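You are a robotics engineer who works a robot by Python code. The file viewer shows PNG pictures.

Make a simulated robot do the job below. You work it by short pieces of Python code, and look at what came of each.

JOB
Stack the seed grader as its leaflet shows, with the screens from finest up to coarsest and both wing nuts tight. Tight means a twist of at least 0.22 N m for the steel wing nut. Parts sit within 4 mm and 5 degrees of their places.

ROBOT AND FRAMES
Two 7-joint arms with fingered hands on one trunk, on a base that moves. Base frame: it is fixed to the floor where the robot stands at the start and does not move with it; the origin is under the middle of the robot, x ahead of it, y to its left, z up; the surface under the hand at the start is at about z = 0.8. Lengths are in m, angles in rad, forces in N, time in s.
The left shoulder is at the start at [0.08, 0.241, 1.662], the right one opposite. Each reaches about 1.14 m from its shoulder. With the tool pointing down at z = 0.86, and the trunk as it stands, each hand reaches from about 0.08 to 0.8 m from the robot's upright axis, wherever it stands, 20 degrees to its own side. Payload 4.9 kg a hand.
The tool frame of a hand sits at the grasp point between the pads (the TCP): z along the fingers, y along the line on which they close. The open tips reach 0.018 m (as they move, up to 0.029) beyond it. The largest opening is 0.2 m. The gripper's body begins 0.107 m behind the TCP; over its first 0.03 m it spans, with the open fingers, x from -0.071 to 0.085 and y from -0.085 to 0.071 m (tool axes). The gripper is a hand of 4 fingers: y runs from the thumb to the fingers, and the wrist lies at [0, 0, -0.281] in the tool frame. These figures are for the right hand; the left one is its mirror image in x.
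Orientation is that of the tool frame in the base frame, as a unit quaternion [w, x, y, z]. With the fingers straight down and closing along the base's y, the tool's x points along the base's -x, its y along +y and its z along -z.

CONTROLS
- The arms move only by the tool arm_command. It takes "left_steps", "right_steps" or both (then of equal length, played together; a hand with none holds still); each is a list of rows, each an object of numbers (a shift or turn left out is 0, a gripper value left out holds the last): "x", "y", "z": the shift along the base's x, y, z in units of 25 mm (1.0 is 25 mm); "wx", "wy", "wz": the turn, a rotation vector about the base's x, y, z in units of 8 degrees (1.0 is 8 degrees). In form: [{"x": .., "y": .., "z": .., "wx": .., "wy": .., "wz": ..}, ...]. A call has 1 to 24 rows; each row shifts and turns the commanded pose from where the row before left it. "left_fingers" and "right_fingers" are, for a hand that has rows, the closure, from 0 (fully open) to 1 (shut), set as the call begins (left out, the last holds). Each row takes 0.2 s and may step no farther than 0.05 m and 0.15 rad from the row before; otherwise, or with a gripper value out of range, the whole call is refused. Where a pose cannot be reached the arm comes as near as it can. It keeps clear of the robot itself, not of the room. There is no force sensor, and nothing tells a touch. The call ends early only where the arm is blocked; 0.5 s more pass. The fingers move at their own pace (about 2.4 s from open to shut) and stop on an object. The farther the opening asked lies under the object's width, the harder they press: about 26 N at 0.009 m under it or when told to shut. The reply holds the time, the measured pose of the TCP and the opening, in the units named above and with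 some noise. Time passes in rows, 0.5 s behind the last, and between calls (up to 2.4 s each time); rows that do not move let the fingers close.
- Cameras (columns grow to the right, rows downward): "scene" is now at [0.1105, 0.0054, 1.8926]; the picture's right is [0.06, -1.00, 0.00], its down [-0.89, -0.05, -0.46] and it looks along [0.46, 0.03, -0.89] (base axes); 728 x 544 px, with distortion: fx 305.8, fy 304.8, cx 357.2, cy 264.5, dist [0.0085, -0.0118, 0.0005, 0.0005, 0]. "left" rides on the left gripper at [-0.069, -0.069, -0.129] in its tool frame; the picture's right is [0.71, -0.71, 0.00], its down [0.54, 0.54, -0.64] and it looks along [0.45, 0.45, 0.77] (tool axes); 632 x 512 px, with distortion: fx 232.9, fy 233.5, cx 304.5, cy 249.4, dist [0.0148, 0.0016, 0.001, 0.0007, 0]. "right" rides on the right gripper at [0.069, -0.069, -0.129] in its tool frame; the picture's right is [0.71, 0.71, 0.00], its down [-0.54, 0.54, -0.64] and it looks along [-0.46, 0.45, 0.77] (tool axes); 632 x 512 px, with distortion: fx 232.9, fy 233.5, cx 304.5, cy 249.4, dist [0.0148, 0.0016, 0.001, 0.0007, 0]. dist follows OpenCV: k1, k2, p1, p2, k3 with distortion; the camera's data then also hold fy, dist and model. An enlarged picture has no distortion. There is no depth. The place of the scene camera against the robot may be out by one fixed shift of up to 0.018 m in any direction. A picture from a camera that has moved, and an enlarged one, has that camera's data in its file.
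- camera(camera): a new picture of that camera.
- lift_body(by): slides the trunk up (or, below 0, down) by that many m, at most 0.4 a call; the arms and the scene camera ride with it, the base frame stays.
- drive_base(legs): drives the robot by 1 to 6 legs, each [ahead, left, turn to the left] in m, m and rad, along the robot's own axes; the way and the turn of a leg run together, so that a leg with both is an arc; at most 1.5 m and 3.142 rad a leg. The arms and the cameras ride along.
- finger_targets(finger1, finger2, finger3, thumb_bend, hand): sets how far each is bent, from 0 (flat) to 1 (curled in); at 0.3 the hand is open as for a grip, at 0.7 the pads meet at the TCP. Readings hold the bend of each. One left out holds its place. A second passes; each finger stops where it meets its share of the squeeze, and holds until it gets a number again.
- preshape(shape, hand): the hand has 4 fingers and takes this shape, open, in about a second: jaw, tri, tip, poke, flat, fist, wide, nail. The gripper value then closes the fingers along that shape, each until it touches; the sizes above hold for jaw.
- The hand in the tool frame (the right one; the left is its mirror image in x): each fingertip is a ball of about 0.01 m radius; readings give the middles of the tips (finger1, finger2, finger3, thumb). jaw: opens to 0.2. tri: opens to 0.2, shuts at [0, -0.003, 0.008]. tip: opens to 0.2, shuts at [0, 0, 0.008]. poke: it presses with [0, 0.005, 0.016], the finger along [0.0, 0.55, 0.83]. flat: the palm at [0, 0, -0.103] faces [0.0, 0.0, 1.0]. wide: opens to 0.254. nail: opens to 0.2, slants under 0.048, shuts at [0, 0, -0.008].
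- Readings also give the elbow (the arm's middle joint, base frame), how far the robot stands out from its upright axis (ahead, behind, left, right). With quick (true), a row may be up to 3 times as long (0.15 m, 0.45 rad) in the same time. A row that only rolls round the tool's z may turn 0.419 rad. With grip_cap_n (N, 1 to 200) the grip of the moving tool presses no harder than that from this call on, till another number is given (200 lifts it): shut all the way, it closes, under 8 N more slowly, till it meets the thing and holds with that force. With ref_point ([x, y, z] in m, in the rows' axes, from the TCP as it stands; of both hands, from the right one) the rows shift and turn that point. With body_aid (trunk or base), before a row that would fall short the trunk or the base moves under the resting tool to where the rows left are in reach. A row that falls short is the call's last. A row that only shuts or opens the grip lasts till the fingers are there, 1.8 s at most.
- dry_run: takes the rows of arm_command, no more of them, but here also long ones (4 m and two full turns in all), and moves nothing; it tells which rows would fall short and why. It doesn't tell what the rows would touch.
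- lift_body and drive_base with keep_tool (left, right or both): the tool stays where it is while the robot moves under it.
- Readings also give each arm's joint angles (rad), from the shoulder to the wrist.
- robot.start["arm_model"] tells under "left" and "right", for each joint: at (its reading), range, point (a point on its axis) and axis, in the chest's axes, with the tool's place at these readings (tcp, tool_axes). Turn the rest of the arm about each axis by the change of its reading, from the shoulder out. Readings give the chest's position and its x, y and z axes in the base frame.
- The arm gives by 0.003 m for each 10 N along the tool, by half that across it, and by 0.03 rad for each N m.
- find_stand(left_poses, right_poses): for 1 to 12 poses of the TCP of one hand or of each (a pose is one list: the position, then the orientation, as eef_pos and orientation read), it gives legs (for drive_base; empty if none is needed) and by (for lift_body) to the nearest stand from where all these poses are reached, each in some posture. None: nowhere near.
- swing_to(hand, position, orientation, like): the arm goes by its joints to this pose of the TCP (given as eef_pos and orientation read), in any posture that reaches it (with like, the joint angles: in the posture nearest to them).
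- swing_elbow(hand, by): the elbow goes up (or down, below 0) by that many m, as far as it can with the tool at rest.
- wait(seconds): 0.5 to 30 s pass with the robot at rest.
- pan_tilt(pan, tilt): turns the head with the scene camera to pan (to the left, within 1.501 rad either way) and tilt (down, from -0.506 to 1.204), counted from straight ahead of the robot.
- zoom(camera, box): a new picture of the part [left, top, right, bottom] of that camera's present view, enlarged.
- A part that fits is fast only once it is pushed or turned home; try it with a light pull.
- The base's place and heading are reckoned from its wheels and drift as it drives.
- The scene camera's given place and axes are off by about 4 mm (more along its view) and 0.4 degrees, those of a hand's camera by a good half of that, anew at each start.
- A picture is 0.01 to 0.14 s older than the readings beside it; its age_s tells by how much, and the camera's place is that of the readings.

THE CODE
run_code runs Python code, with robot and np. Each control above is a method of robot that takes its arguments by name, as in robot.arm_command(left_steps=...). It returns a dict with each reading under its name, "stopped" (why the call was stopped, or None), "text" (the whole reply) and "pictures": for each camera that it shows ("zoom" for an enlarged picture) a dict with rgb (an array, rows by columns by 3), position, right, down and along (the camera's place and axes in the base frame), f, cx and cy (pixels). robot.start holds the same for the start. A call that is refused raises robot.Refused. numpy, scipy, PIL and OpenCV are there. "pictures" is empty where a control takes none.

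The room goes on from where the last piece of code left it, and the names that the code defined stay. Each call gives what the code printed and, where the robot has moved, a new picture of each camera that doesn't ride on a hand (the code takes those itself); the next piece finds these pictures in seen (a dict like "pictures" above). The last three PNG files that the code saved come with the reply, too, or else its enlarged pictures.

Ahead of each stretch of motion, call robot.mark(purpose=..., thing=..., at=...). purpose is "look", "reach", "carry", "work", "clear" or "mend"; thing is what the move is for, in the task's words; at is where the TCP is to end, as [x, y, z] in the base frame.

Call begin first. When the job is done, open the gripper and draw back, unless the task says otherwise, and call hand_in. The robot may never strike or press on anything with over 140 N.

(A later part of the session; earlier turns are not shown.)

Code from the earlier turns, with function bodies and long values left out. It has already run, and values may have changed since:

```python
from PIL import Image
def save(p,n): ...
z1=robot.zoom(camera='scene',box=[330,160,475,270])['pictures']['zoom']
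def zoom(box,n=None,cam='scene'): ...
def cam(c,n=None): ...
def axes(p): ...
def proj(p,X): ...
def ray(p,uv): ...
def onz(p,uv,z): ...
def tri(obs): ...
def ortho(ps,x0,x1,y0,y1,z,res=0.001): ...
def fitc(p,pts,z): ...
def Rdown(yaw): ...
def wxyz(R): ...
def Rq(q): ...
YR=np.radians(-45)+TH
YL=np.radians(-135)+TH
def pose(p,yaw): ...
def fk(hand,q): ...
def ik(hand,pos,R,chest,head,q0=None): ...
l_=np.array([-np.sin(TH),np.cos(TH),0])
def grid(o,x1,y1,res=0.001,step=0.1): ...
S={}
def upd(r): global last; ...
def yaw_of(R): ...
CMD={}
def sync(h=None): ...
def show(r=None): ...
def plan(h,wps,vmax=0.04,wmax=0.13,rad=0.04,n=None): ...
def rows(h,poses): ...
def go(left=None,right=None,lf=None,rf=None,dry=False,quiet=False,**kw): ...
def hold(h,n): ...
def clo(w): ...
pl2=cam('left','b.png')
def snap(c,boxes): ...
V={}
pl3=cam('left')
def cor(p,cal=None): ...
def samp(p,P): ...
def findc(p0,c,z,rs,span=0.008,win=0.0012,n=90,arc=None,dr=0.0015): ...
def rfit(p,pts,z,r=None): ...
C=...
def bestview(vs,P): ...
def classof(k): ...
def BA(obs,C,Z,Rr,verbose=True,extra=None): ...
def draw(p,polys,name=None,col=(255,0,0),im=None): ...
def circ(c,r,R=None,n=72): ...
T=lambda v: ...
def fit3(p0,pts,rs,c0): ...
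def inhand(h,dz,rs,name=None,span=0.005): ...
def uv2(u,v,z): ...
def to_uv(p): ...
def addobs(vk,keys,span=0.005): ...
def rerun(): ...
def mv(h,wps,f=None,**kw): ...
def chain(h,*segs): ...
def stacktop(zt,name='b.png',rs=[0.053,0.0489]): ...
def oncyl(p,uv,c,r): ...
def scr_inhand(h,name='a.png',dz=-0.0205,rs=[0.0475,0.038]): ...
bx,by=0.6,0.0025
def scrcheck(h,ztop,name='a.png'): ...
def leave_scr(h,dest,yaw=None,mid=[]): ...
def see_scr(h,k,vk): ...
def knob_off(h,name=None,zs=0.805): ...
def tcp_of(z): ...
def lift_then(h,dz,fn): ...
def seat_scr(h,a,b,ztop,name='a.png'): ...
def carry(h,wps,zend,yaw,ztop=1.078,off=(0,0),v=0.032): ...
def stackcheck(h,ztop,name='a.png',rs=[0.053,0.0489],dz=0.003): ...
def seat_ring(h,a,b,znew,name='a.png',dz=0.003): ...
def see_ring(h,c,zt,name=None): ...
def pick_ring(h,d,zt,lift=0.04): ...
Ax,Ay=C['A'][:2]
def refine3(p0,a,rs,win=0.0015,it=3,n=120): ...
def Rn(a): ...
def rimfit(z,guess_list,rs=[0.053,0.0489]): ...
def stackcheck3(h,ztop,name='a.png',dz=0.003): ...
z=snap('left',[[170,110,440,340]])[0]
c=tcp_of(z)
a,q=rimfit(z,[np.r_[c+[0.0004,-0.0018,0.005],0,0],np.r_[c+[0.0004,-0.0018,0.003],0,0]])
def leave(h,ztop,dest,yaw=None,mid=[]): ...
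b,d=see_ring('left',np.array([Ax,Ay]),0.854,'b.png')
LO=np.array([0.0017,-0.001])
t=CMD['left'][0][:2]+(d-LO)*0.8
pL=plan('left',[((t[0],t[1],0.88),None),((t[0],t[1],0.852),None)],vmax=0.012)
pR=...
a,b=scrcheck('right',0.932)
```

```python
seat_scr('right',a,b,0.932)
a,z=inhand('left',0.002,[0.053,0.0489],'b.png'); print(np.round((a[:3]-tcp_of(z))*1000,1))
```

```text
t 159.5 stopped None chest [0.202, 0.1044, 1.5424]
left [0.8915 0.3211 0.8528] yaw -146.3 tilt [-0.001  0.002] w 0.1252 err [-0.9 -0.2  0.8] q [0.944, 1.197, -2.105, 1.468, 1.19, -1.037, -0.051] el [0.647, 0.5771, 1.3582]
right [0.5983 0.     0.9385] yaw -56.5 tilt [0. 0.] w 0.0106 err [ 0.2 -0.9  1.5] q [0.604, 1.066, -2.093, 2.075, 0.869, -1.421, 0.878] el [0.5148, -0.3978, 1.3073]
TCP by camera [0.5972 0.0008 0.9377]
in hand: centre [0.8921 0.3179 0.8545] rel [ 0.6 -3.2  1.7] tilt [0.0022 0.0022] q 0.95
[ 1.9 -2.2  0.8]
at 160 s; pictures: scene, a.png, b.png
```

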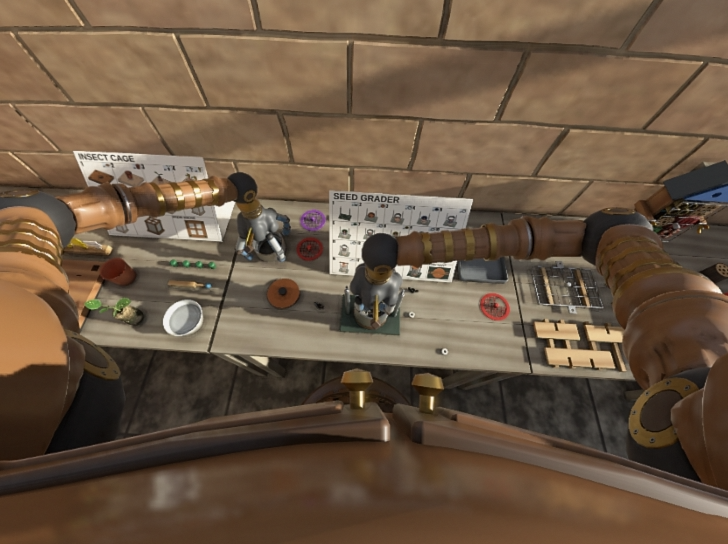

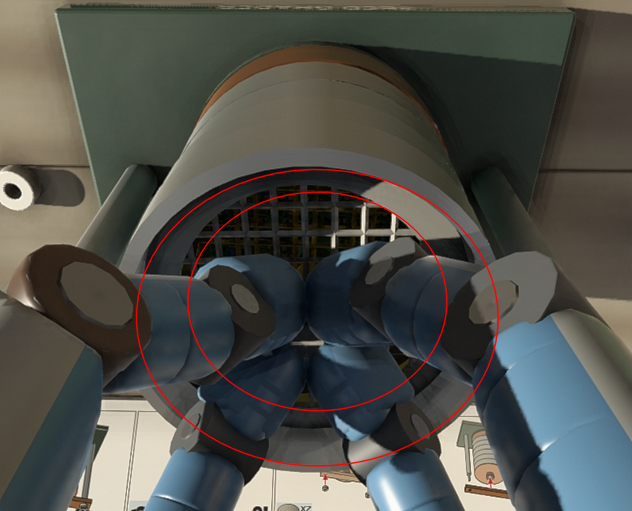

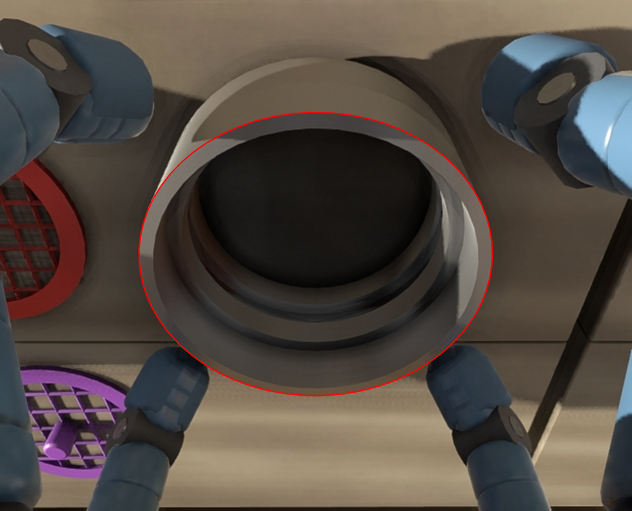

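```python
p=cor(V['s3'][3]); sp1=onz(p,(548,207),0.812); 
zsp=V['s3'][5]; 
sp2=np.array([0.448,-0.203,0.812]); print(sp1,to_uv(sp1))
robot.mark(purpose='reach',thing='fifth ring (left hand); the right hand lets go of the white screen',at=[Ax,Ay,0.851])
t=CMD['left'][0]+[0,-0.0012,-0.002]
go(left=[(t,CMD['left'][1])]*4,right=hold('right',4),lf=clo(0.08),rf=clo(0.036),grip_cap_n=200,quiet=True); print(S['left']['w'],S['right']['w'])
robot.mark(purpose='clear',thing='white screen',at=[sp2[0],sp2[1],0.92])
pR=leave_scr('right',(sp2[0],sp2[1],0.92),YR,mid=[(uv2(0.52,-0.095,1.0),None)])[1:]
pL=plan('left',[((t[0],t[1],0.895),None)],vmax=0.012)
go(pL,pR)
a,z=inhand('left',0.003,[0.053,0.0489],'a.png'); print(np.round((a[:3]-tcp_of(z))*1000,1))
z=stacktop(0.932,None); draw(z,[circ([bx-0.001,by,0.932],0.053),circ([bx-0.001,by,0.918],0.0377)],'b.png');
```

```text
[ 0.579  -0.1289  0.812 ] [ 0.5931 -0.0109]
0.0987 0.0356
t 164.4 stopped None chest [0.2012, 0.1022, 1.5409]
left [0.8918 0.3192 0.895 ] yaw -146.3 tilt [0.001 0.002] w 0.0987 err [-0.6 -0.9  0. ] q [0.967, 1.257, -2.082, 1.555, 1.215, -1.08, -0.021] el [0.6481, 0.5912, 1.3847]
right [ 0.4481 -0.2035  0.9222] yaw -56.5 tilt [0.001 0.002] w 0.0359 err [ 0.1 -0.5  2.2] q [1.278, 1.23, -2.519, 2.36, 0.611, -1.26, 0.632] el [0.2844, -0.5539, 1.3623]
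in hand: centre [0.8917 0.3166 0.9003] rel [-0.1 -2.6  5.3] tilt [0.0001 0.0013] q 0.95
[ 0.8 -1.5  3.5]
stack top [0.5991 0.0019 0.053 ] off mm [-0.9 -0.6] 0.98
at 164 s; pictures: scene, a.png, b.png
```

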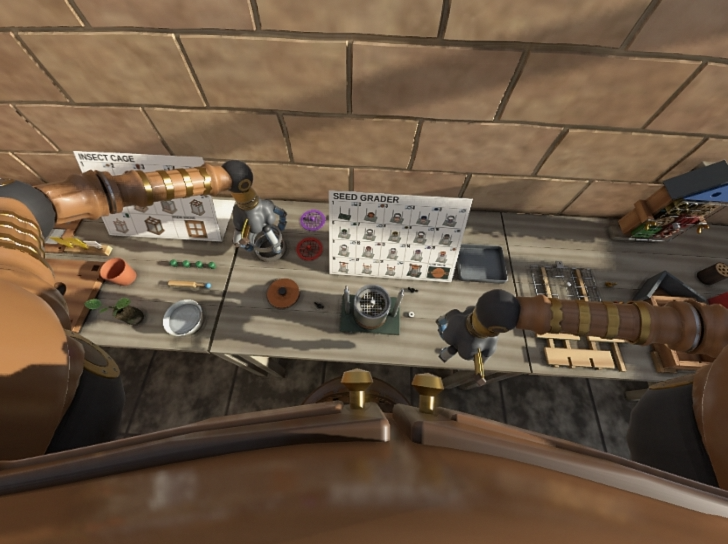

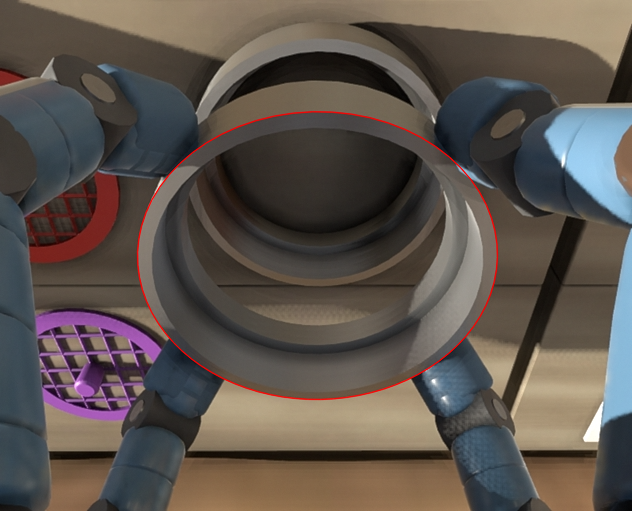

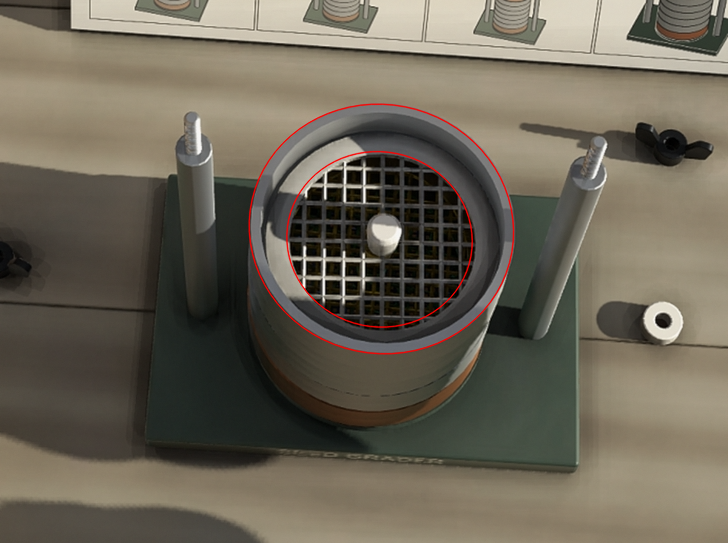

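```python
robot.mark(purpose='carry',thing='fifth ring',at=[bx,by,0.950])
go(left=carry('left',[(uv2(0.72,0.45,1.01),None)],0.989,YL,off=(-0.0003,0.0003)))
a,b=stackcheck3('left',0.932,dz=0.0035)
```

```text
t 170.2 stopped None chest [0.2011, 0.1015, 1.5426]
left [0.5984 0.0027 0.9871] yaw -146.3 tilt [0.001 0.004] w 0.0987 err [-1.3 -0.1 -1.9] q [0.469, 1.136, -1.995, 2.1, 0.979, -1.464, 0.976] el [0.7157, 0.394, 1.3395]
right [ 0.4471 -0.2027  0.9218] yaw -56.5 tilt [0.001 0.002] w 0.0359 err [-0.9  0.3  1.8] q [1.276, 1.23, -2.517, 2.36, 0.613, -1.262, 0.632] el [0.2844, -0.5539, 1.3623]
held [ 0.599  -0.0007  0.9929 -0.0008  0.0002] 0.84 rel [ 1.2 -1.7  3.5] below [ 0.5982 -0.0007] 0.8 shift needed mm [-0.8  0. ]
at 170 s; pictures: scene, a.png
```

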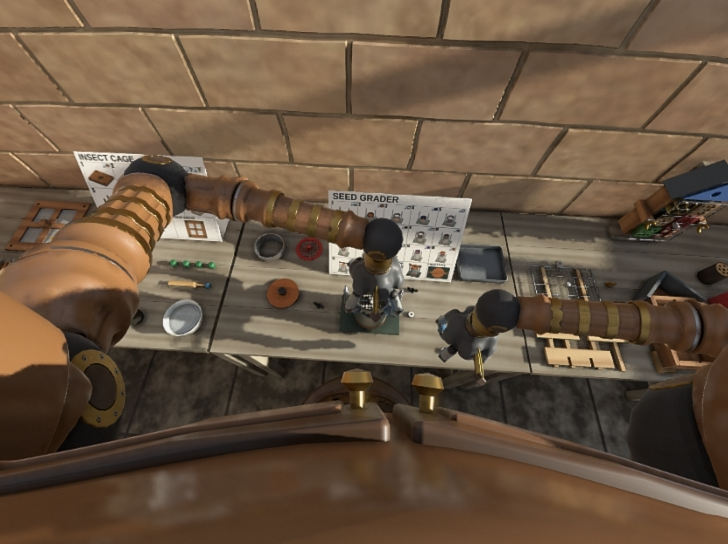

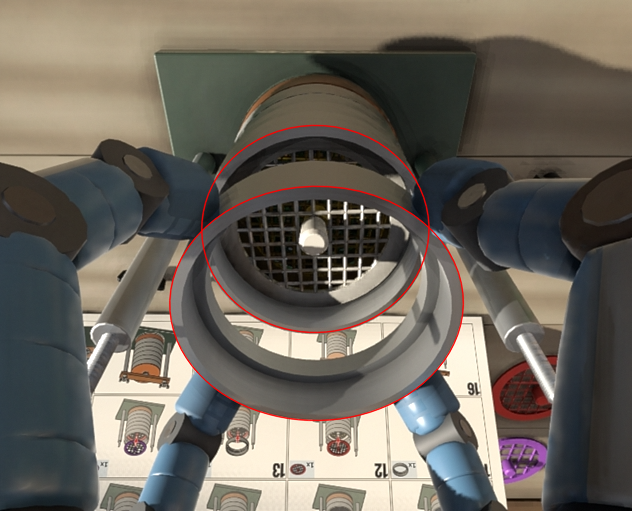

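```python
def seat_ring2(h,sh,znew,dz=0.004,name='a.png'):
    t=CMD[h][0]+np.r_[sh,0]
    mv(h,[((t[0],t[1],znew-dz+0.018),None),((t[0],t[1],znew-dz-0.002),None)],vmax=0.011)
    z=snap(h,[[170,110,440,340]])[0]; c=tcp_of(z); a,q=rimfit(z,[np.r_[c+[0.001,-0.0015,dz],0,0]]); print(a,q,np.round((a[:3]-c)*1000,1))
    if a[2]<znew+0.0045 and np.abs(a[3:]).max()<0.02:
        go(**{h:hold(h,2),h[0]+'f':clo(0.126)},quiet=True); print('opened',S[h]['w'])
        z=snap(h,[[170,110,440,340]])[0]; c=tcp_of(z); a,q=rimfit(z,[np.r_[c+[0.001,-0.0015,dz+k],0,0] for k in(-0.001,0.001)]); print(a,q)
    draw(z,[circ(a[:3],0.053)],name)
seat_ring2('left',np.array([0,0.0003]),0.954)
```

```text
t 171.4 stopped None chest [0.2007, 0.1016, 1.5429]
left [0.5988 0.0039 0.9511] yaw -146.3 tilt [0.001 0.004] w 0.0987 err [-0.9  0.8  3.1] q [0.468, 1.103, -2.046, 2.037, 0.932, -1.412, 0.956] el [0.7109, 0.3905, 1.3205]
right [ 0.4469 -0.2027  0.922 ] yaw -56.5 tilt [0.001 0.002] w 0.0359 err [-1.1  0.3  2. ] q [1.276, 1.23, -2.517, 2.36, 0.613, -1.262, 0.632] el [0.2844, -0.5539, 1.3623]
[0.5983 0.0003 0.9545 0.0012 0.0002] 0.9159663865546218 [ 1.1 -1.6  3.8]
opened 0.1254
[ 0.5998  0.0014  0.9558 -0.0005 -0.0002] 0.9453781512605042
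at 173 s; pictures: scene, a.png
```

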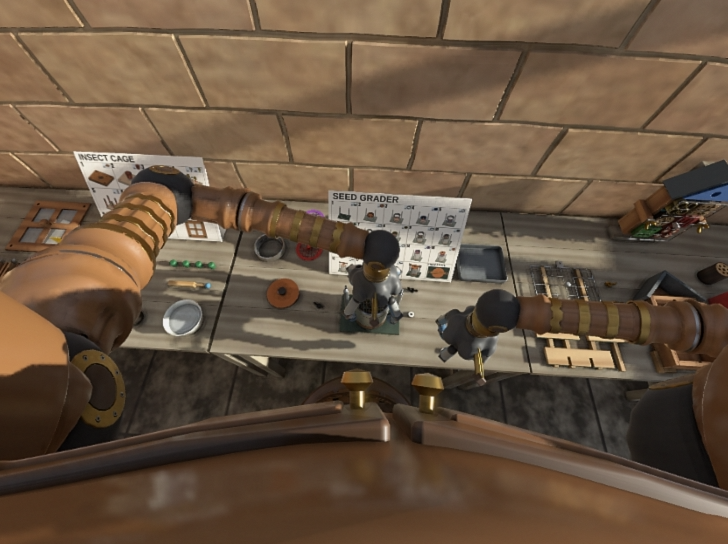

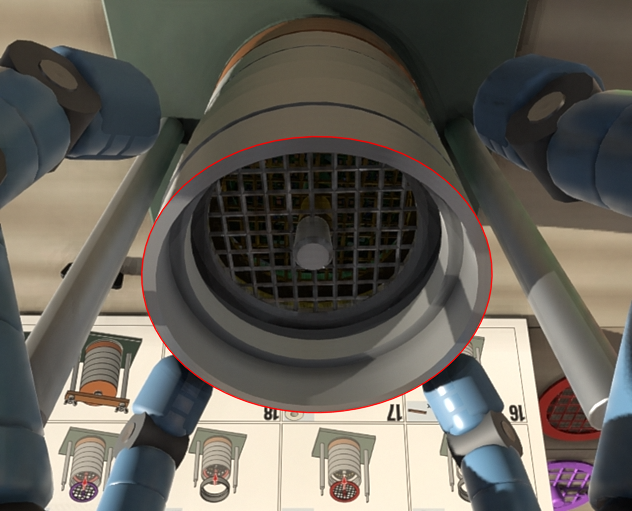

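```python
zA=V['s1'][2]; zB=V['s3'][2]
save(zA,'a.png'); save(zB,'b.png')
p1=cor(V['r2'][3]); p2=cor(V['l2'][6])
X,e=tri([(p1,(296,261)),(p2,(273,284))]); print('left hole',X,to_uv(X),e)
X2=onz(p1,(300,107),X[2]); print('right hole',X2,to_uv(X2),np.linalg.norm(X2-X))
for uv in[(276,91),(324,91),(277,277),(315,277)]: print(to_uv(onz(p1,uv,X[2])))
print('foot corner',to_uv(onz(p2,(249,155),0.803)),to_uv(onz(p1,(376,252),0.803)))
print('wall/table back edge',to_uv(onz(p2,(300,405),0.8)),to_uv(onz(p1,(170,250),0.8)))
```

```text
left hole [0.9967 0.0663 0.8138] [0.9635 0.2636] [array([-1.4,  1.2]), array([-1.1, -3.1])]
right hole [ 0.9612 -0.0782  0.8138] [0.9575 0.115 ] 0.1487346032218209
[0.9693 0.1021]
[0.9451 0.1019]
[0.9745 0.2804]
[0.9515 0.2802]
foot corner [0.9186 0.2659] [0.9147 0.2701]
wall/table back edge [1.0404 0.2459] [1.0402 0.2742]
at 173 s; pictures: a.png, b.png
```

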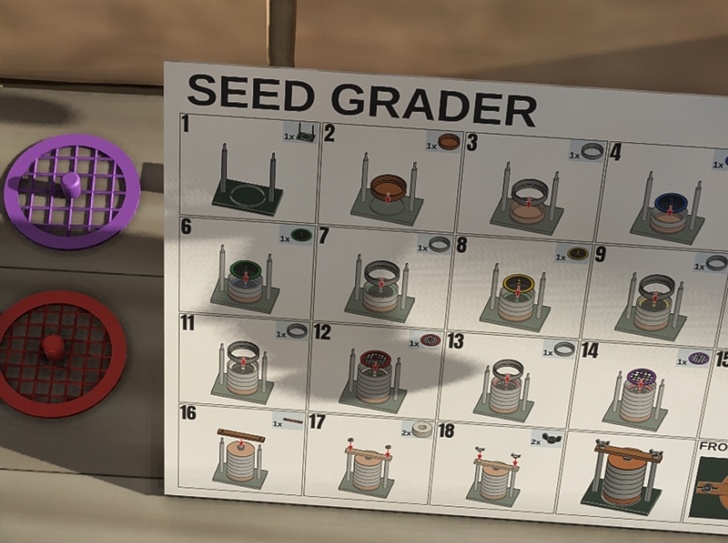

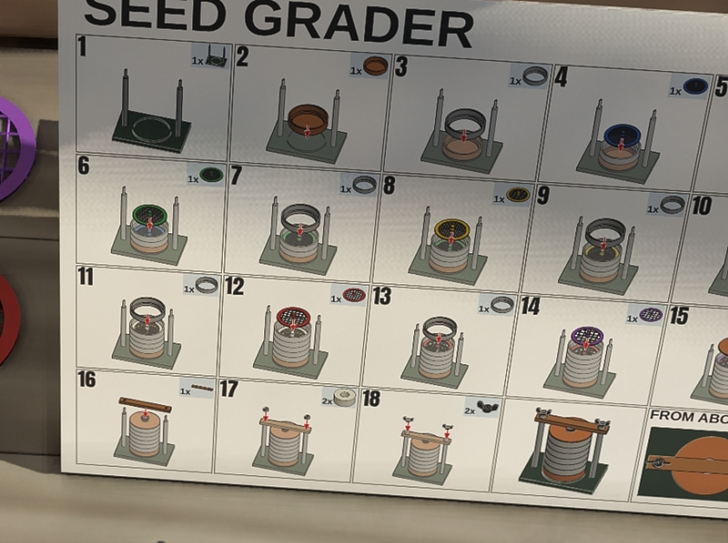

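```python
pA=cor(zA); print('bottom left',to_uv(onz(pA,(164,494),0.803)))
pl2['cam']='left'; pl3['cam']='left'
z1['cam']='scene'
for z in(1.03,1.05,1.07): print(z,to_uv(onz(pA,(164,62),z)),to_uv(onz(cor(z1),(93,48),z)))
zt=snap('scene',[[310,175,400,243]])[0]; save(zt,'a.png')
zl=snap('left',[[330,250,560,400]])[0]; save(zl,'b.png')
```

```text
bottom left [0.726  0.2699]
1.03 [0.9004 0.2723] [0.9047 0.2785]
1.05 [0.8858 0.2696] [0.8859 0.2728]
1.07 [0.8712 0.2669] [0.867  0.2671]
at 173 s; pictures: a.png, b.png
```

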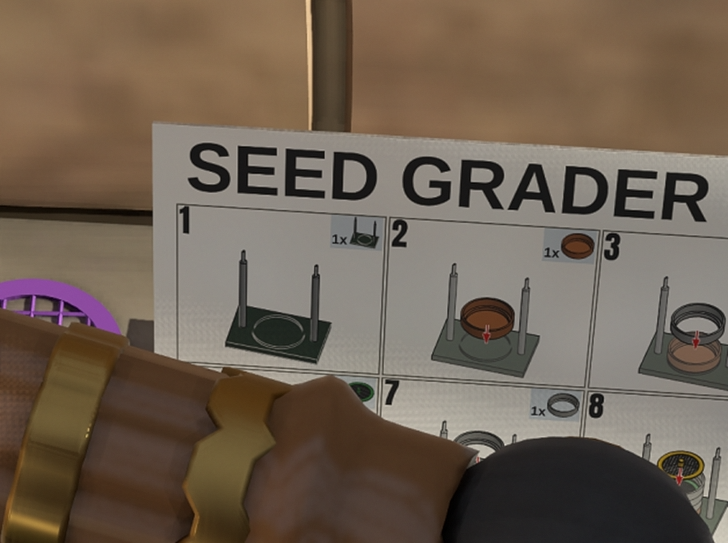

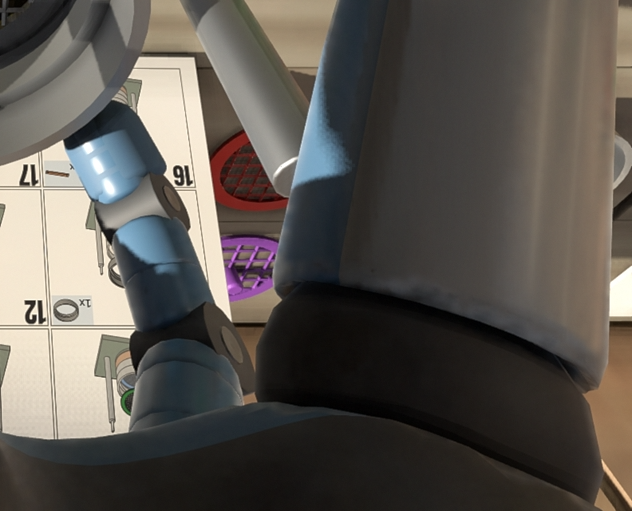

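```python
c=C['red']; ur,vr=to_uv(np.array(c[:2])); print(ur,vr)
robot.mark(purpose='reach',thing='red screen (the whole one)',at=[c[0],c[1],0.825])
go(left=leave('left',0.954,uv2(ur,vr+0.035,0.925),YL,mid=[(uv2(0.68,0.385,0.99),None)]))
V['l12']=snap('left',[[185,95,365,240]]); z=V['l12'][0]
f=findc(z,c,0.805,[0.0475,0.0377],span=0.005,dr=0.0); a=rfit(z,f[3][0],0.805,0.0476); print(a,np.round((a[0][:2]-c[:2])*1000,1),tcp_of(z)); rr=a[0][:2]; dred=rr-tcp_of(z)[:2]
Image.fromarray((255*(z['rgb']/255.)**0.6).astype(np.uint8)).save('a.png')
stacktop(0.954);
```

```text
0.8226638001485603 0.3524014719414611
t 177.3 stopped None chest [0.2008, 0.1027, 1.5406]
left [0.8818 0.2158 0.9252] yaw -146.3 tilt [0.001 0.002] w 0.1255 err [-1.6  0.2  0.2] q [0.794, 1.309, -2.072, 1.614, 1.248, -1.103, 0.182] el [0.6969, 0.5343, 1.4086]
right [ 0.4486 -0.2032  0.9218] yaw -56.5 tilt [0.001 0.002] w 0.0359 err [ 0.6 -0.2  1.8] q [1.278, 1.23, -2.517, 2.361, 0.613, -1.262, 0.632] el [0.2844, -0.5539, 1.3623]
(array([0.8743, 0.1801, 0.0474]), np.float64(0.9878048780487805)) [-2.1 -1.2] [0.879 0.216 0.926]
stack top [0.6006 0.0021 0.053 ] off mm [ 0.6 -0.4] 0.98
at 177 s; pictures: scene, a.png, b.png
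```

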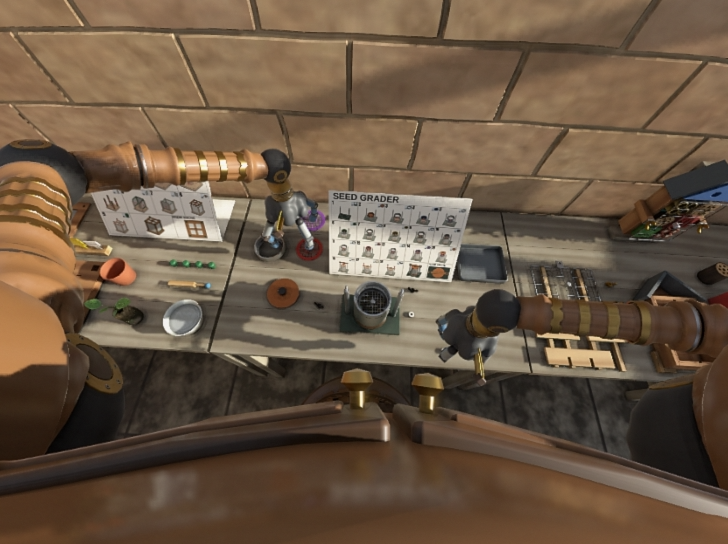

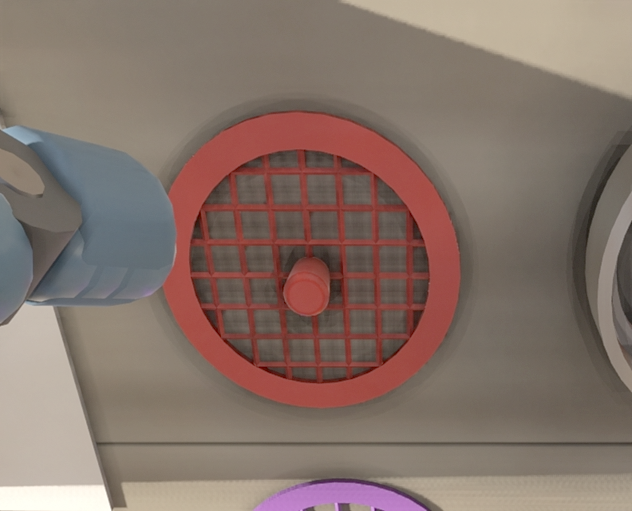

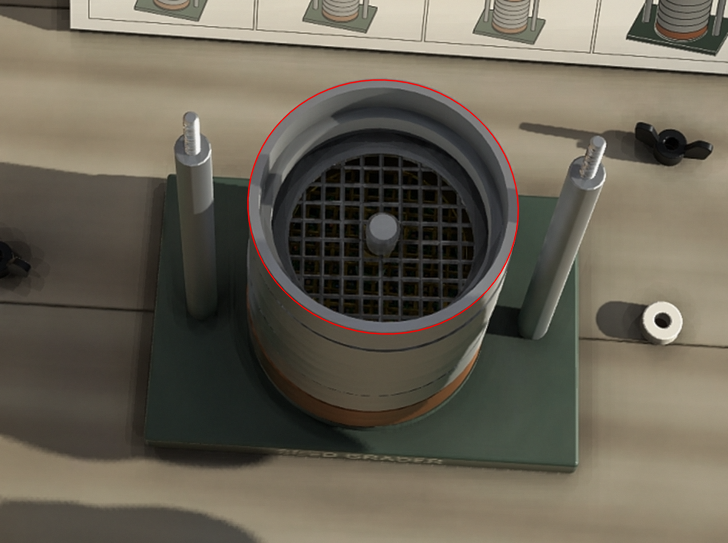

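```python
LK=np.array([0.0008,-0.0012])
t=CMD['left'][0][:2]+dred-LK; t=np.r_[t,0]; print(t)
P=chain('left',([(t+0.02*l_+[0,0,0.885],None)],dict(n=5)),([(t+[0,0,0.86],None),(t+[0,0,0.8248],None)],dict(vmax=0.014)))
go(left=P,lf=clo(0.034))
d=knob_off('left','a.png'); zs=snap('scene',[[255,160,375,280]])[0]; save(zs,'b.png')
```

```text
[0.8779 0.181  0.    ]
t 180.0 stopped None chest [0.2014, 0.103, 1.5428]
left [0.8753 0.1812 0.8243] yaw -146.3 tilt [-0.001  0.004] w 0.0349 err [-2.6  0.2 -0.5] q [0.672, 1.15, -2.107, 1.382, 1.185, -1.009, 0.159] el [0.6935, 0.4734, 1.3433]
right [ 0.4485 -0.2033  0.9217] yaw -56.5 tilt [0.001 0.002] w 0.0359 err [ 0.5 -0.3  1.7] q [1.278, 1.23, -2.519, 2.36, 0.611, -1.26, 0.632] el [0.2876, -0.5542, 1.3618]
screen [0.8759 0.1808] minus TCP mm [ 0.3 -0.4] TCP [0.8756 0.1812 0.8246] 0.79
at 180 s; pictures: scene, a.png, b.png
```

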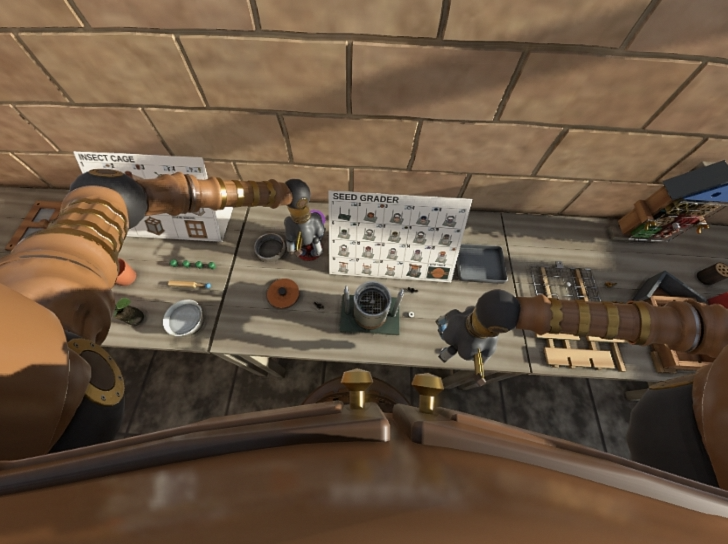

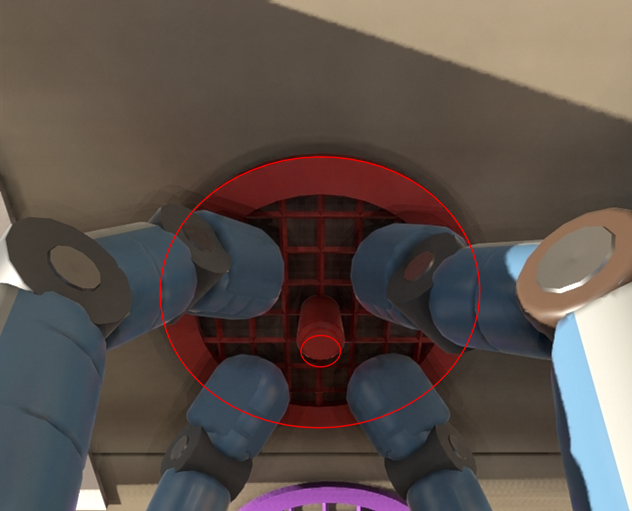

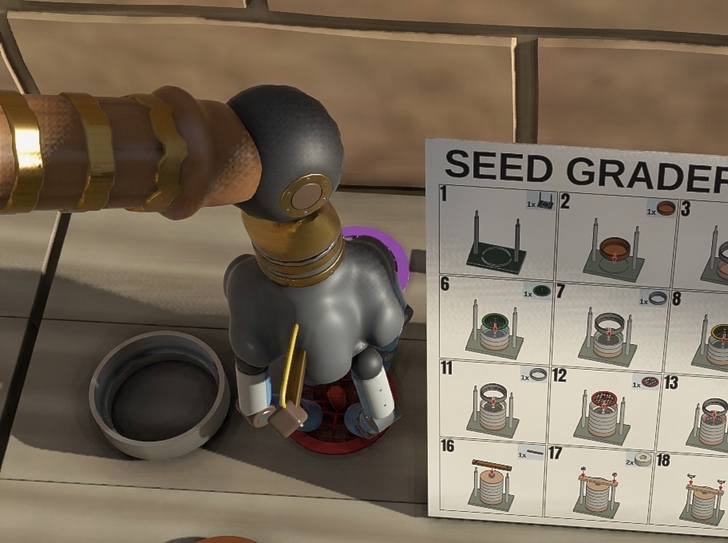

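```python
robot.mark(purpose='carry',thing='red screen',at=[bx,by,0.960])
go(left=hold('left',4),lf=1.0,grip_cap_n=20,quiet=True); print(S['left']['tips'])
P=lift_then('left',0.025,lambda:carry('left',[(uv2(ur-0.01,vr+0.012,0.90),None),(uv2(0.69,0.36,1.03),None)],0.998,YL,ztop=1.072,off=(0.0008,0.0008),v=0.035))
go(left=P)
a,b=scrcheck('left',0.954)
```

```text
[[-0.0135 -0.0003  0.0066]
 [ 0.0006  0.0118  0.0064]
 [ 0.0132  0.0002  0.0077]
 [-0.0006 -0.0145  0.0072]]
t 187.2 stopped None chest [0.2011, 0.1023, 1.5421]
left [0.5976 0.001  0.9958] yaw -146.3 tilt [0.001 0.004] w 0.0116 err [-3.2 -2.3 -2.2] q [0.436, 1.211, -2.018, 2.114, 1.025, -1.408, 1.023] el [0.7319, 0.3876, 1.3683]
right [ 0.4483 -0.2041  0.9228] yaw -56.5 tilt [0.001 0.002] w 0.0359 err [ 0.3 -1.1  2.8] q [1.276, 1.23, -2.517, 2.36, 0.613, -1.262, 0.632] el [0.2914, -0.5534, 1.3626]
held [ 0.5973  0.0016  0.9773  0.0297 -0.0303] 0.59 [0.5988 0.0016] below [0.6    0.0006] 0.78 shift mm [ 2.6 -1. ] [ 1.1 -0.9] by TCP [2.4 1.5]
at 187 s; pictures: scene, a.png
```

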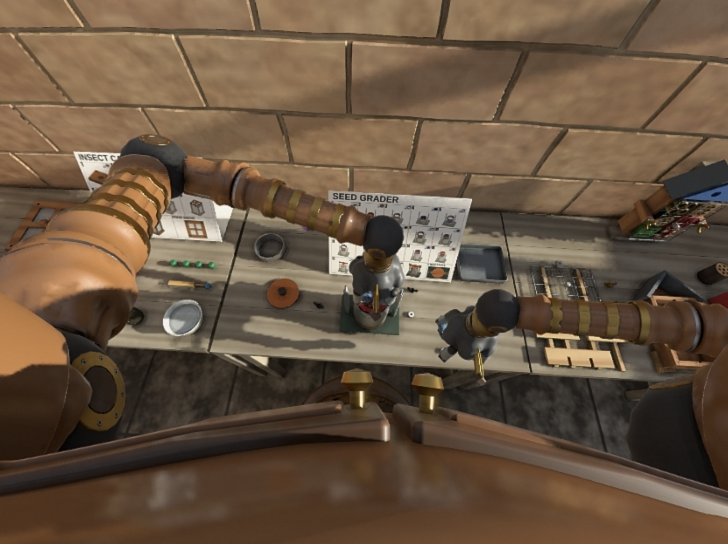

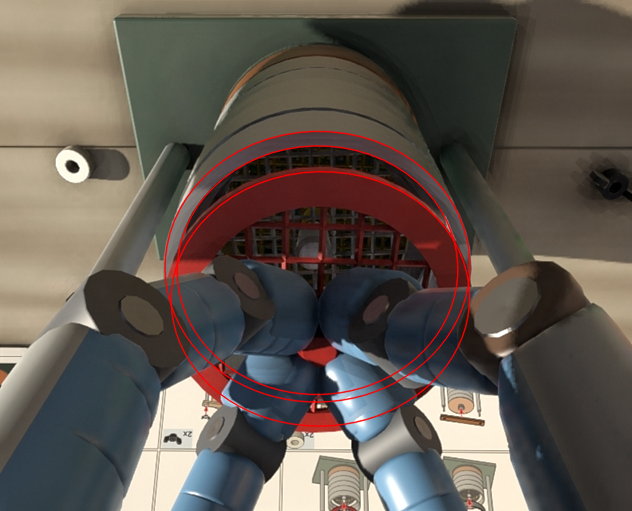

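```python
seat_scr('left',np.array([0,0.]),np.array([0.0018,-0.0007]),0.954)
```

```text
t 188.7 stopped None chest [0.2011, 0.1023, 1.5421]
left [0.5997 0.0015 0.959 ] yaw -146.3 tilt [0.001 0.004] w 0.0115 err [-2.9 -1.1  0. ] q [0.435, 1.168, -2.061, 2.047, 0.974, -1.368, 0.997] el [0.7257, 0.3836, 1.3482]
right [ 0.4483 -0.2041  0.9228] yaw -56.5 tilt [0.001 0.002] w 0.0359 err [ 0.3 -1.1  2.8] q [1.276, 1.23, -2.517, 2.36, 0.613, -1.262, 0.632] el [0.2914, -0.5534, 1.3626]
TCP by camera [0.6011 0.0019 0.96  ]
at 189 s; pictures: scene, a.png
```

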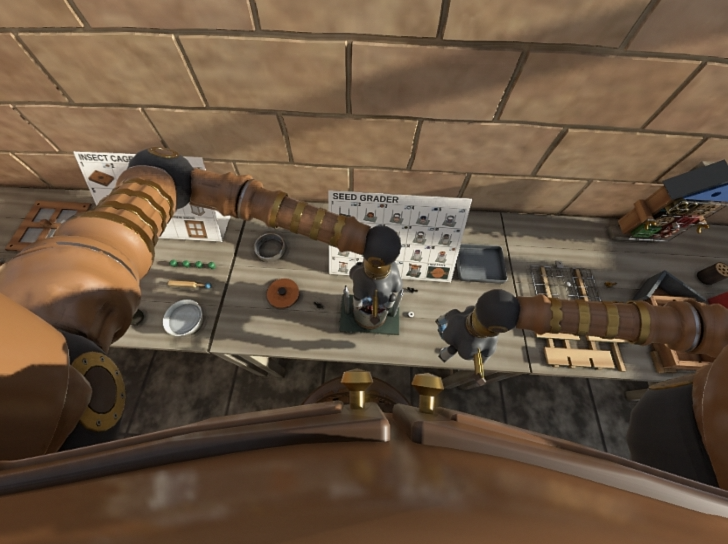

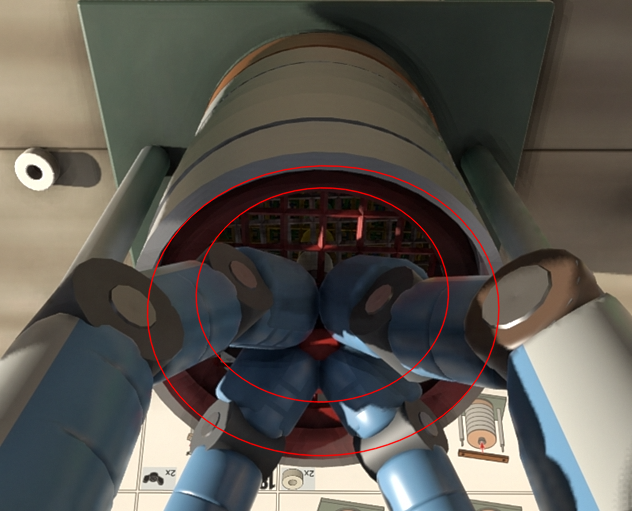

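```python
robot.mark(purpose='clear',thing='red screen; on to the sixth ring',at=[Ax,Ay,0.93])
P=hold('left',3)+leave_scr('left',(Ax+0.001,Ay,0.93),YL,mid=[(uv2(0.70,0.44,1.02),None)])
go(left=P,lf=clo(0.034))
b,d=see_ring('left',np.array([Ax,Ay]),0.832,'a.png')
z=stacktop(0.954,None); draw(z,[circ([bx+0.0005,by,0.954],0.053),circ([bx+0.0005,by,0.940],0.0377)],'b.png');
```

```text
t 194.8 stopped None chest [0.2011, 0.1023, 1.5442]
left [0.8946 0.318  0.9282] yaw -146.3 tilt [0.001 0.002] w 0.0348 err [ 1.1 -1.2 -1.8] q [0.944, 1.353, -2.115, 1.604, 1.292, -1.049, 0.014] el [0.6632, 0.5891, 1.4263]
right [ 0.4479 -0.2025  0.9223] yaw -56.5 tilt [0.001 0.002] w 0.0359 err [-0.1  0.5  2.3] q [1.278, 1.229, -2.52, 2.356, 0.611, -1.26, 0.632] el [0.2901, -0.5522, 1.3644]
ring [0.892  0.3181] vs [-0.5 -1.1] 0.92 minus TCP [-1.6  0.8]
stack top [0.6006 0.0022 0.053 ] off mm [ 0.6 -0.3] 0.98
at 195 s; pictures: scene, a.png, b.png
```

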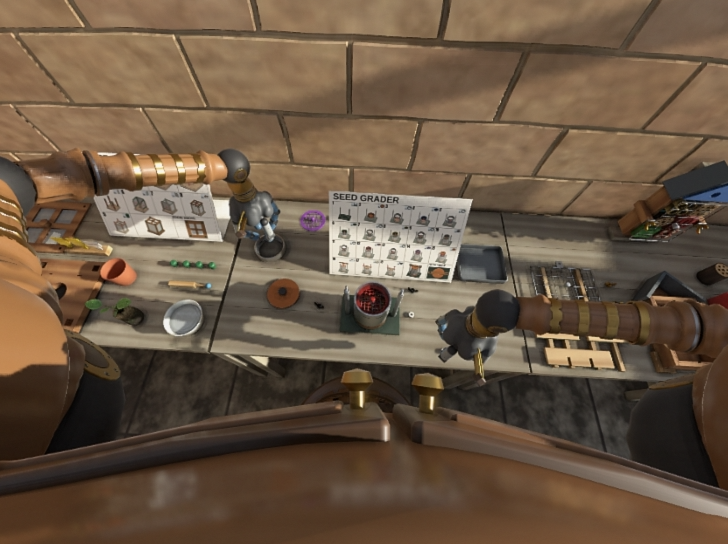

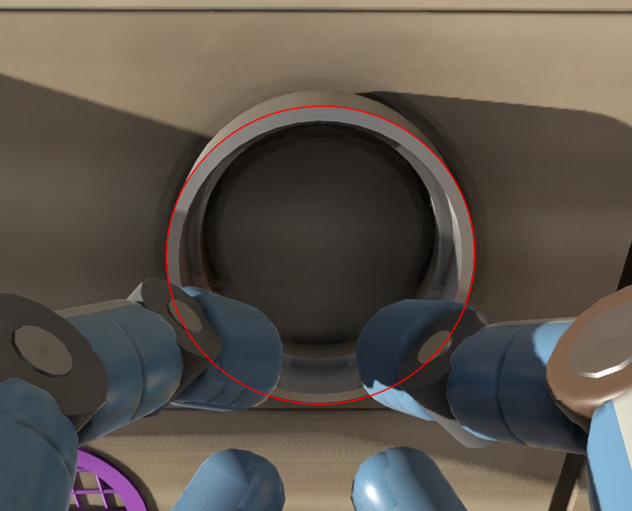

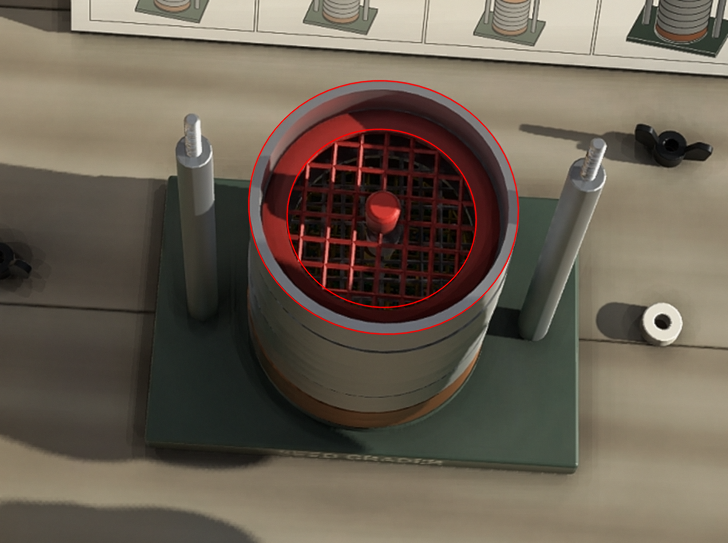

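```python
robot.mark(purpose='reach',thing='sixth ring',at=[Ax,Ay,0.828])
pick_ring('left',(d-np.array([0.0012,-0.0014]))*0.8,0.832)
```

```text
in hand: centre [0.892  0.3174 0.8309] rel [ 1.3 -1.1  2.2] tilt [0.0017 0.0022] q 0.97
before grip [ 2.4 -1.3  2.4] 0.1256
0.0981
t 200.6 stopped None chest [0.2013, 0.1029, 1.5413]
left [0.8903 0.3195 0.8685] yaw -146.3 tilt [0.001 0.002] w 0.0981 err [-1.  -1.5  0.5] q [0.92, 1.278, -2.162, 1.506, 1.255, -0.986, -0.009] el [0.6616, 0.5802, 1.3901]
right [ 0.4478 -0.2024  0.9223] yaw -56.5 tilt [0.001 0.002] w 0.0359 err [-0.2  0.6  2.3] q [1.278, 1.23, -2.517, 2.361, 0.613, -1.262, 0.632] el [0.2863, -0.5568, 1.3605]
in hand: centre [0.8901 0.3186 0.8728] rel [-0.2 -0.9  4.3] tilt [0.0029 0.0015] q 0.91
lifted [ 1.2 -1.6  3.5]
at 201 s; pictures: scene, a.png
```

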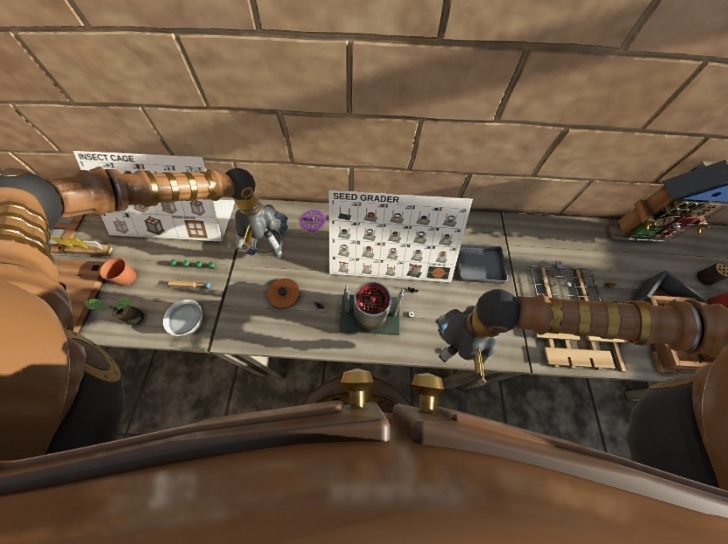

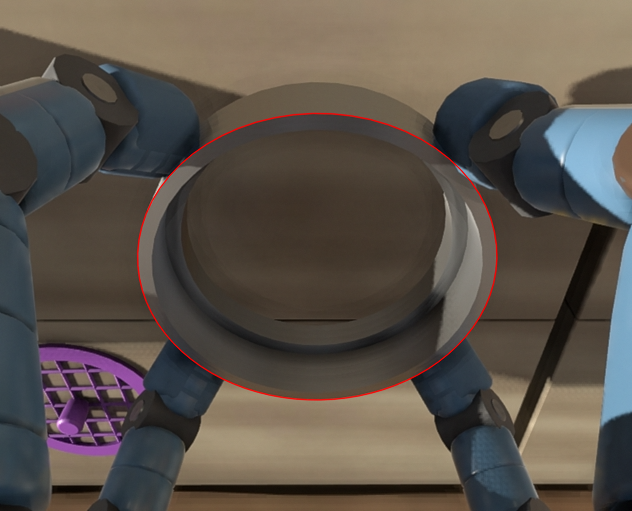

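```python
robot.mark(purpose='carry',thing='sixth ring',at=[bx,by,0.972])
go(left=carry('left',[(uv2(0.72,0.45,1.0),None)],1.011,YL,off=(0.0008,0.0006)))
a,b=stackcheck3('left',0.954,dz=0.0035)
```

```text
t 205.7 stopped None chest [0.2016, 0.1015, 1.5441]
left [0.5996 0.0014 1.0117] yaw -146.3 tilt [0.001 0.004] w 0.0979 err [-1.2 -1.7  0.7] q [0.433, 1.23, -1.997, 2.129, 1.049, -1.421, 1.028] el [0.7365, 0.3838, 1.376]
right [ 0.4483 -0.2029  0.9232] yaw -56.5 tilt [0.001 0.002] w 0.0359 err [0.3 0.1 3.2] q [1.276, 1.229, -2.519, 2.358, 0.611, -1.262, 0.632] el [0.2896, -0.5555, 1.3608]
held [ 0.5982  0.0018  1.0175  0.0317 -0.0327] 0.67 rel [-1.3  0.1  4.2] below [0.6    0.0012] 0.85 shift needed mm [ 2.8 -1.6]
at 206 s; pictures: scene, a.png
```

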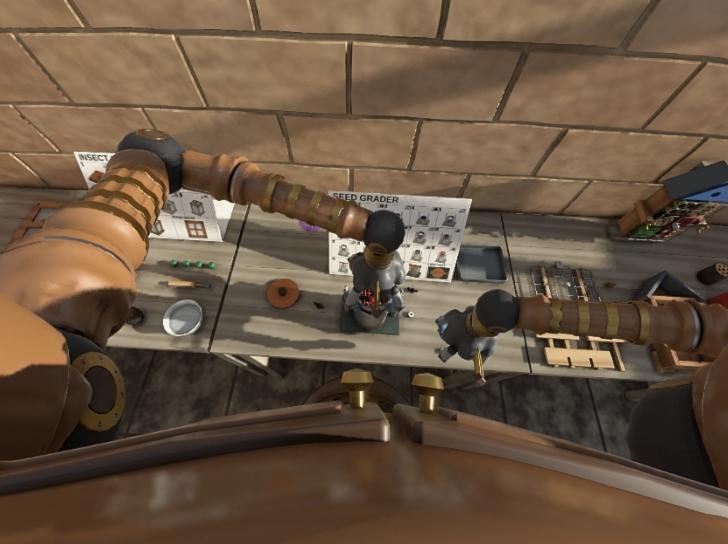

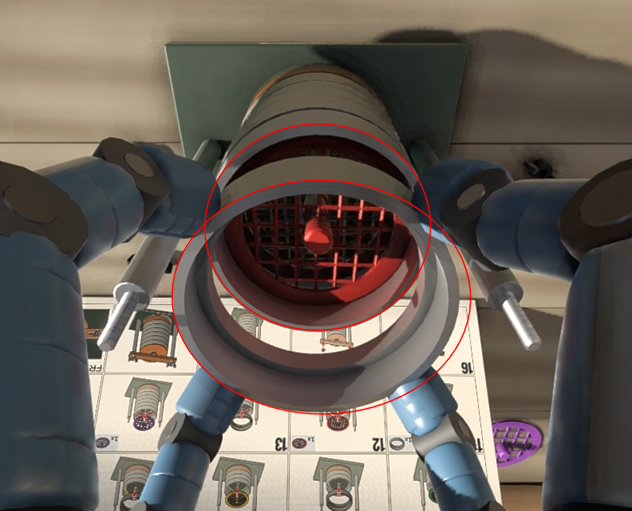

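```python
z2=snap('left',[[170,70,440,340]])[0]; c=tcp_of(z2)
a,q=rimfit(z2,[np.r_[c+[dx,-0.001,dz],0,0] for dx in(0,0.002) for dz in(-0.004,-0.002,0,0.002)]); print(a,q,np.round((a[:3]-c)*1000,1),S['left']['tips'])
draw(z2,[circ(a[:3],0.053,Rn(a))],'a.png')
sh=b-(a[:2]-0.03*a[3:]); print(sh)
V['l13']=[z2]+snap('left',[[185,240,265,320],[365,240,445,320]])
save(V['l13'][1],'b.png'); save(V['l13'][2],'c.png')
```

```text
[ 0.6006 -0.0001  1.0124  0.0034 -0.0041] 0.8151260504201681 [ 1.1 -1.8 -0.9] [[-0.0582  0.      0.008 ]
 [ 0.0002  0.0596  0.0077]
 [ 0.0583  0.0008  0.0081]
 [ 0.0002 -0.0576  0.008 ]]
[-0.0005  0.0012]
at 206 s; pictures: a.png, b.png, c.png
```

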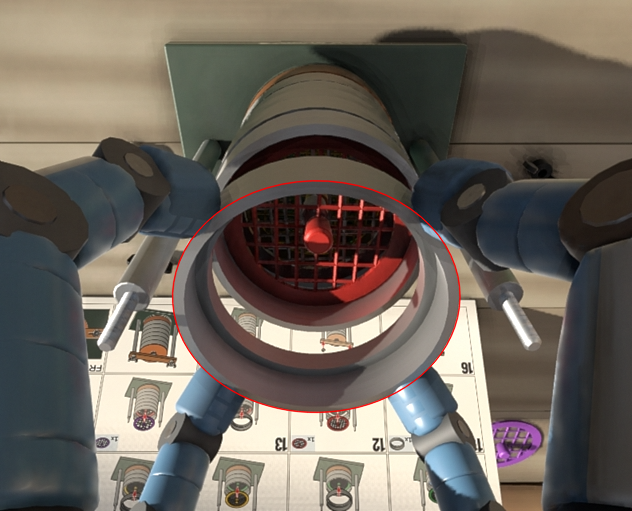

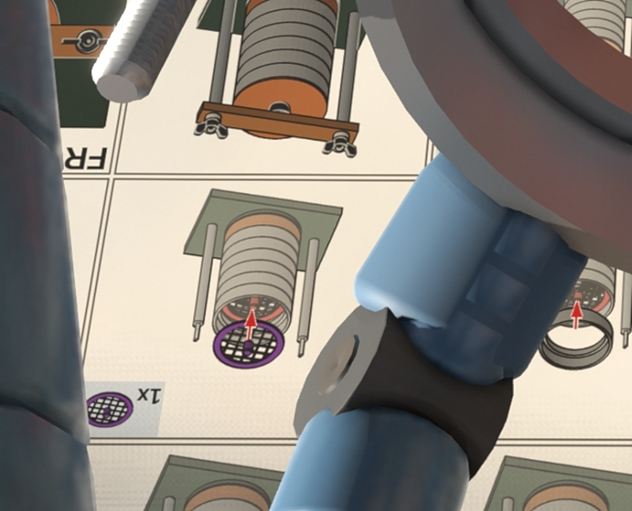

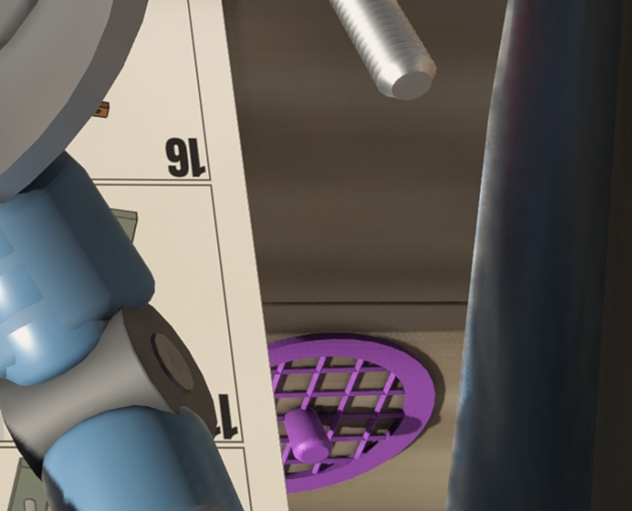

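```python
for zz_,uv in((V['l13'][2],(411,84)),(V['l13'][1],(118,87))):
    for z in(1.030,1.032,1.034): print(z,onz(cor(zz_),uv,z),to_uv(onz(cor(zz_),uv,z)))
seat_ring2('left',np.array([-0.0001,0.0011]),0.976,dz=-0.0006)
```

```text
1.03 [0.6135 0.0738 1.03  ] [0.5864 0.1946]
1.032 [0.6115 0.0729 1.032 ] [0.5847 0.1933]
1.034 [0.6095 0.0719 1.034 ] [0.5829 0.192 ]
1.03 [ 0.584  -0.0704  1.03  ] [0.5863 0.0474]
1.032 [ 0.5825 -0.0689  1.032 ] [0.5845 0.0486]
1.034 [ 0.581  -0.0673  1.034 ] [0.5828 0.0499]
t 206.9 stopped None chest [0.2006, 0.102, 1.5408]
left [0.6004 0.0021 0.9778] yaw -146.3 tilt [0.001 0.002] w 0.0981 err [-0.3 -2.1  3.2] q [0.433, 1.201, -2.046, 2.08, 1.004, -1.377, 1.014] el [0.7314, 0.3828, 1.362]
right [ 0.4481 -0.203   0.9232] yaw -56.5 tilt [0.001 0.002] w 0.0359 err [0.1 0.  3.2] q [1.276, 1.23, -2.517, 2.361, 0.614, -1.264, 0.634] el [0.2896, -0.555, 1.3615]
[ 0.601   0.0022  0.9777  0.0003 -0.0014] 0.8571428571428571 [ 1.2 -1.7 -0.8]
opened 0.126
[ 0.6011  0.0003  0.9782  0.002  -0.0001] 0.9246861924686193
at 209 s; pictures: scene, a.png
```

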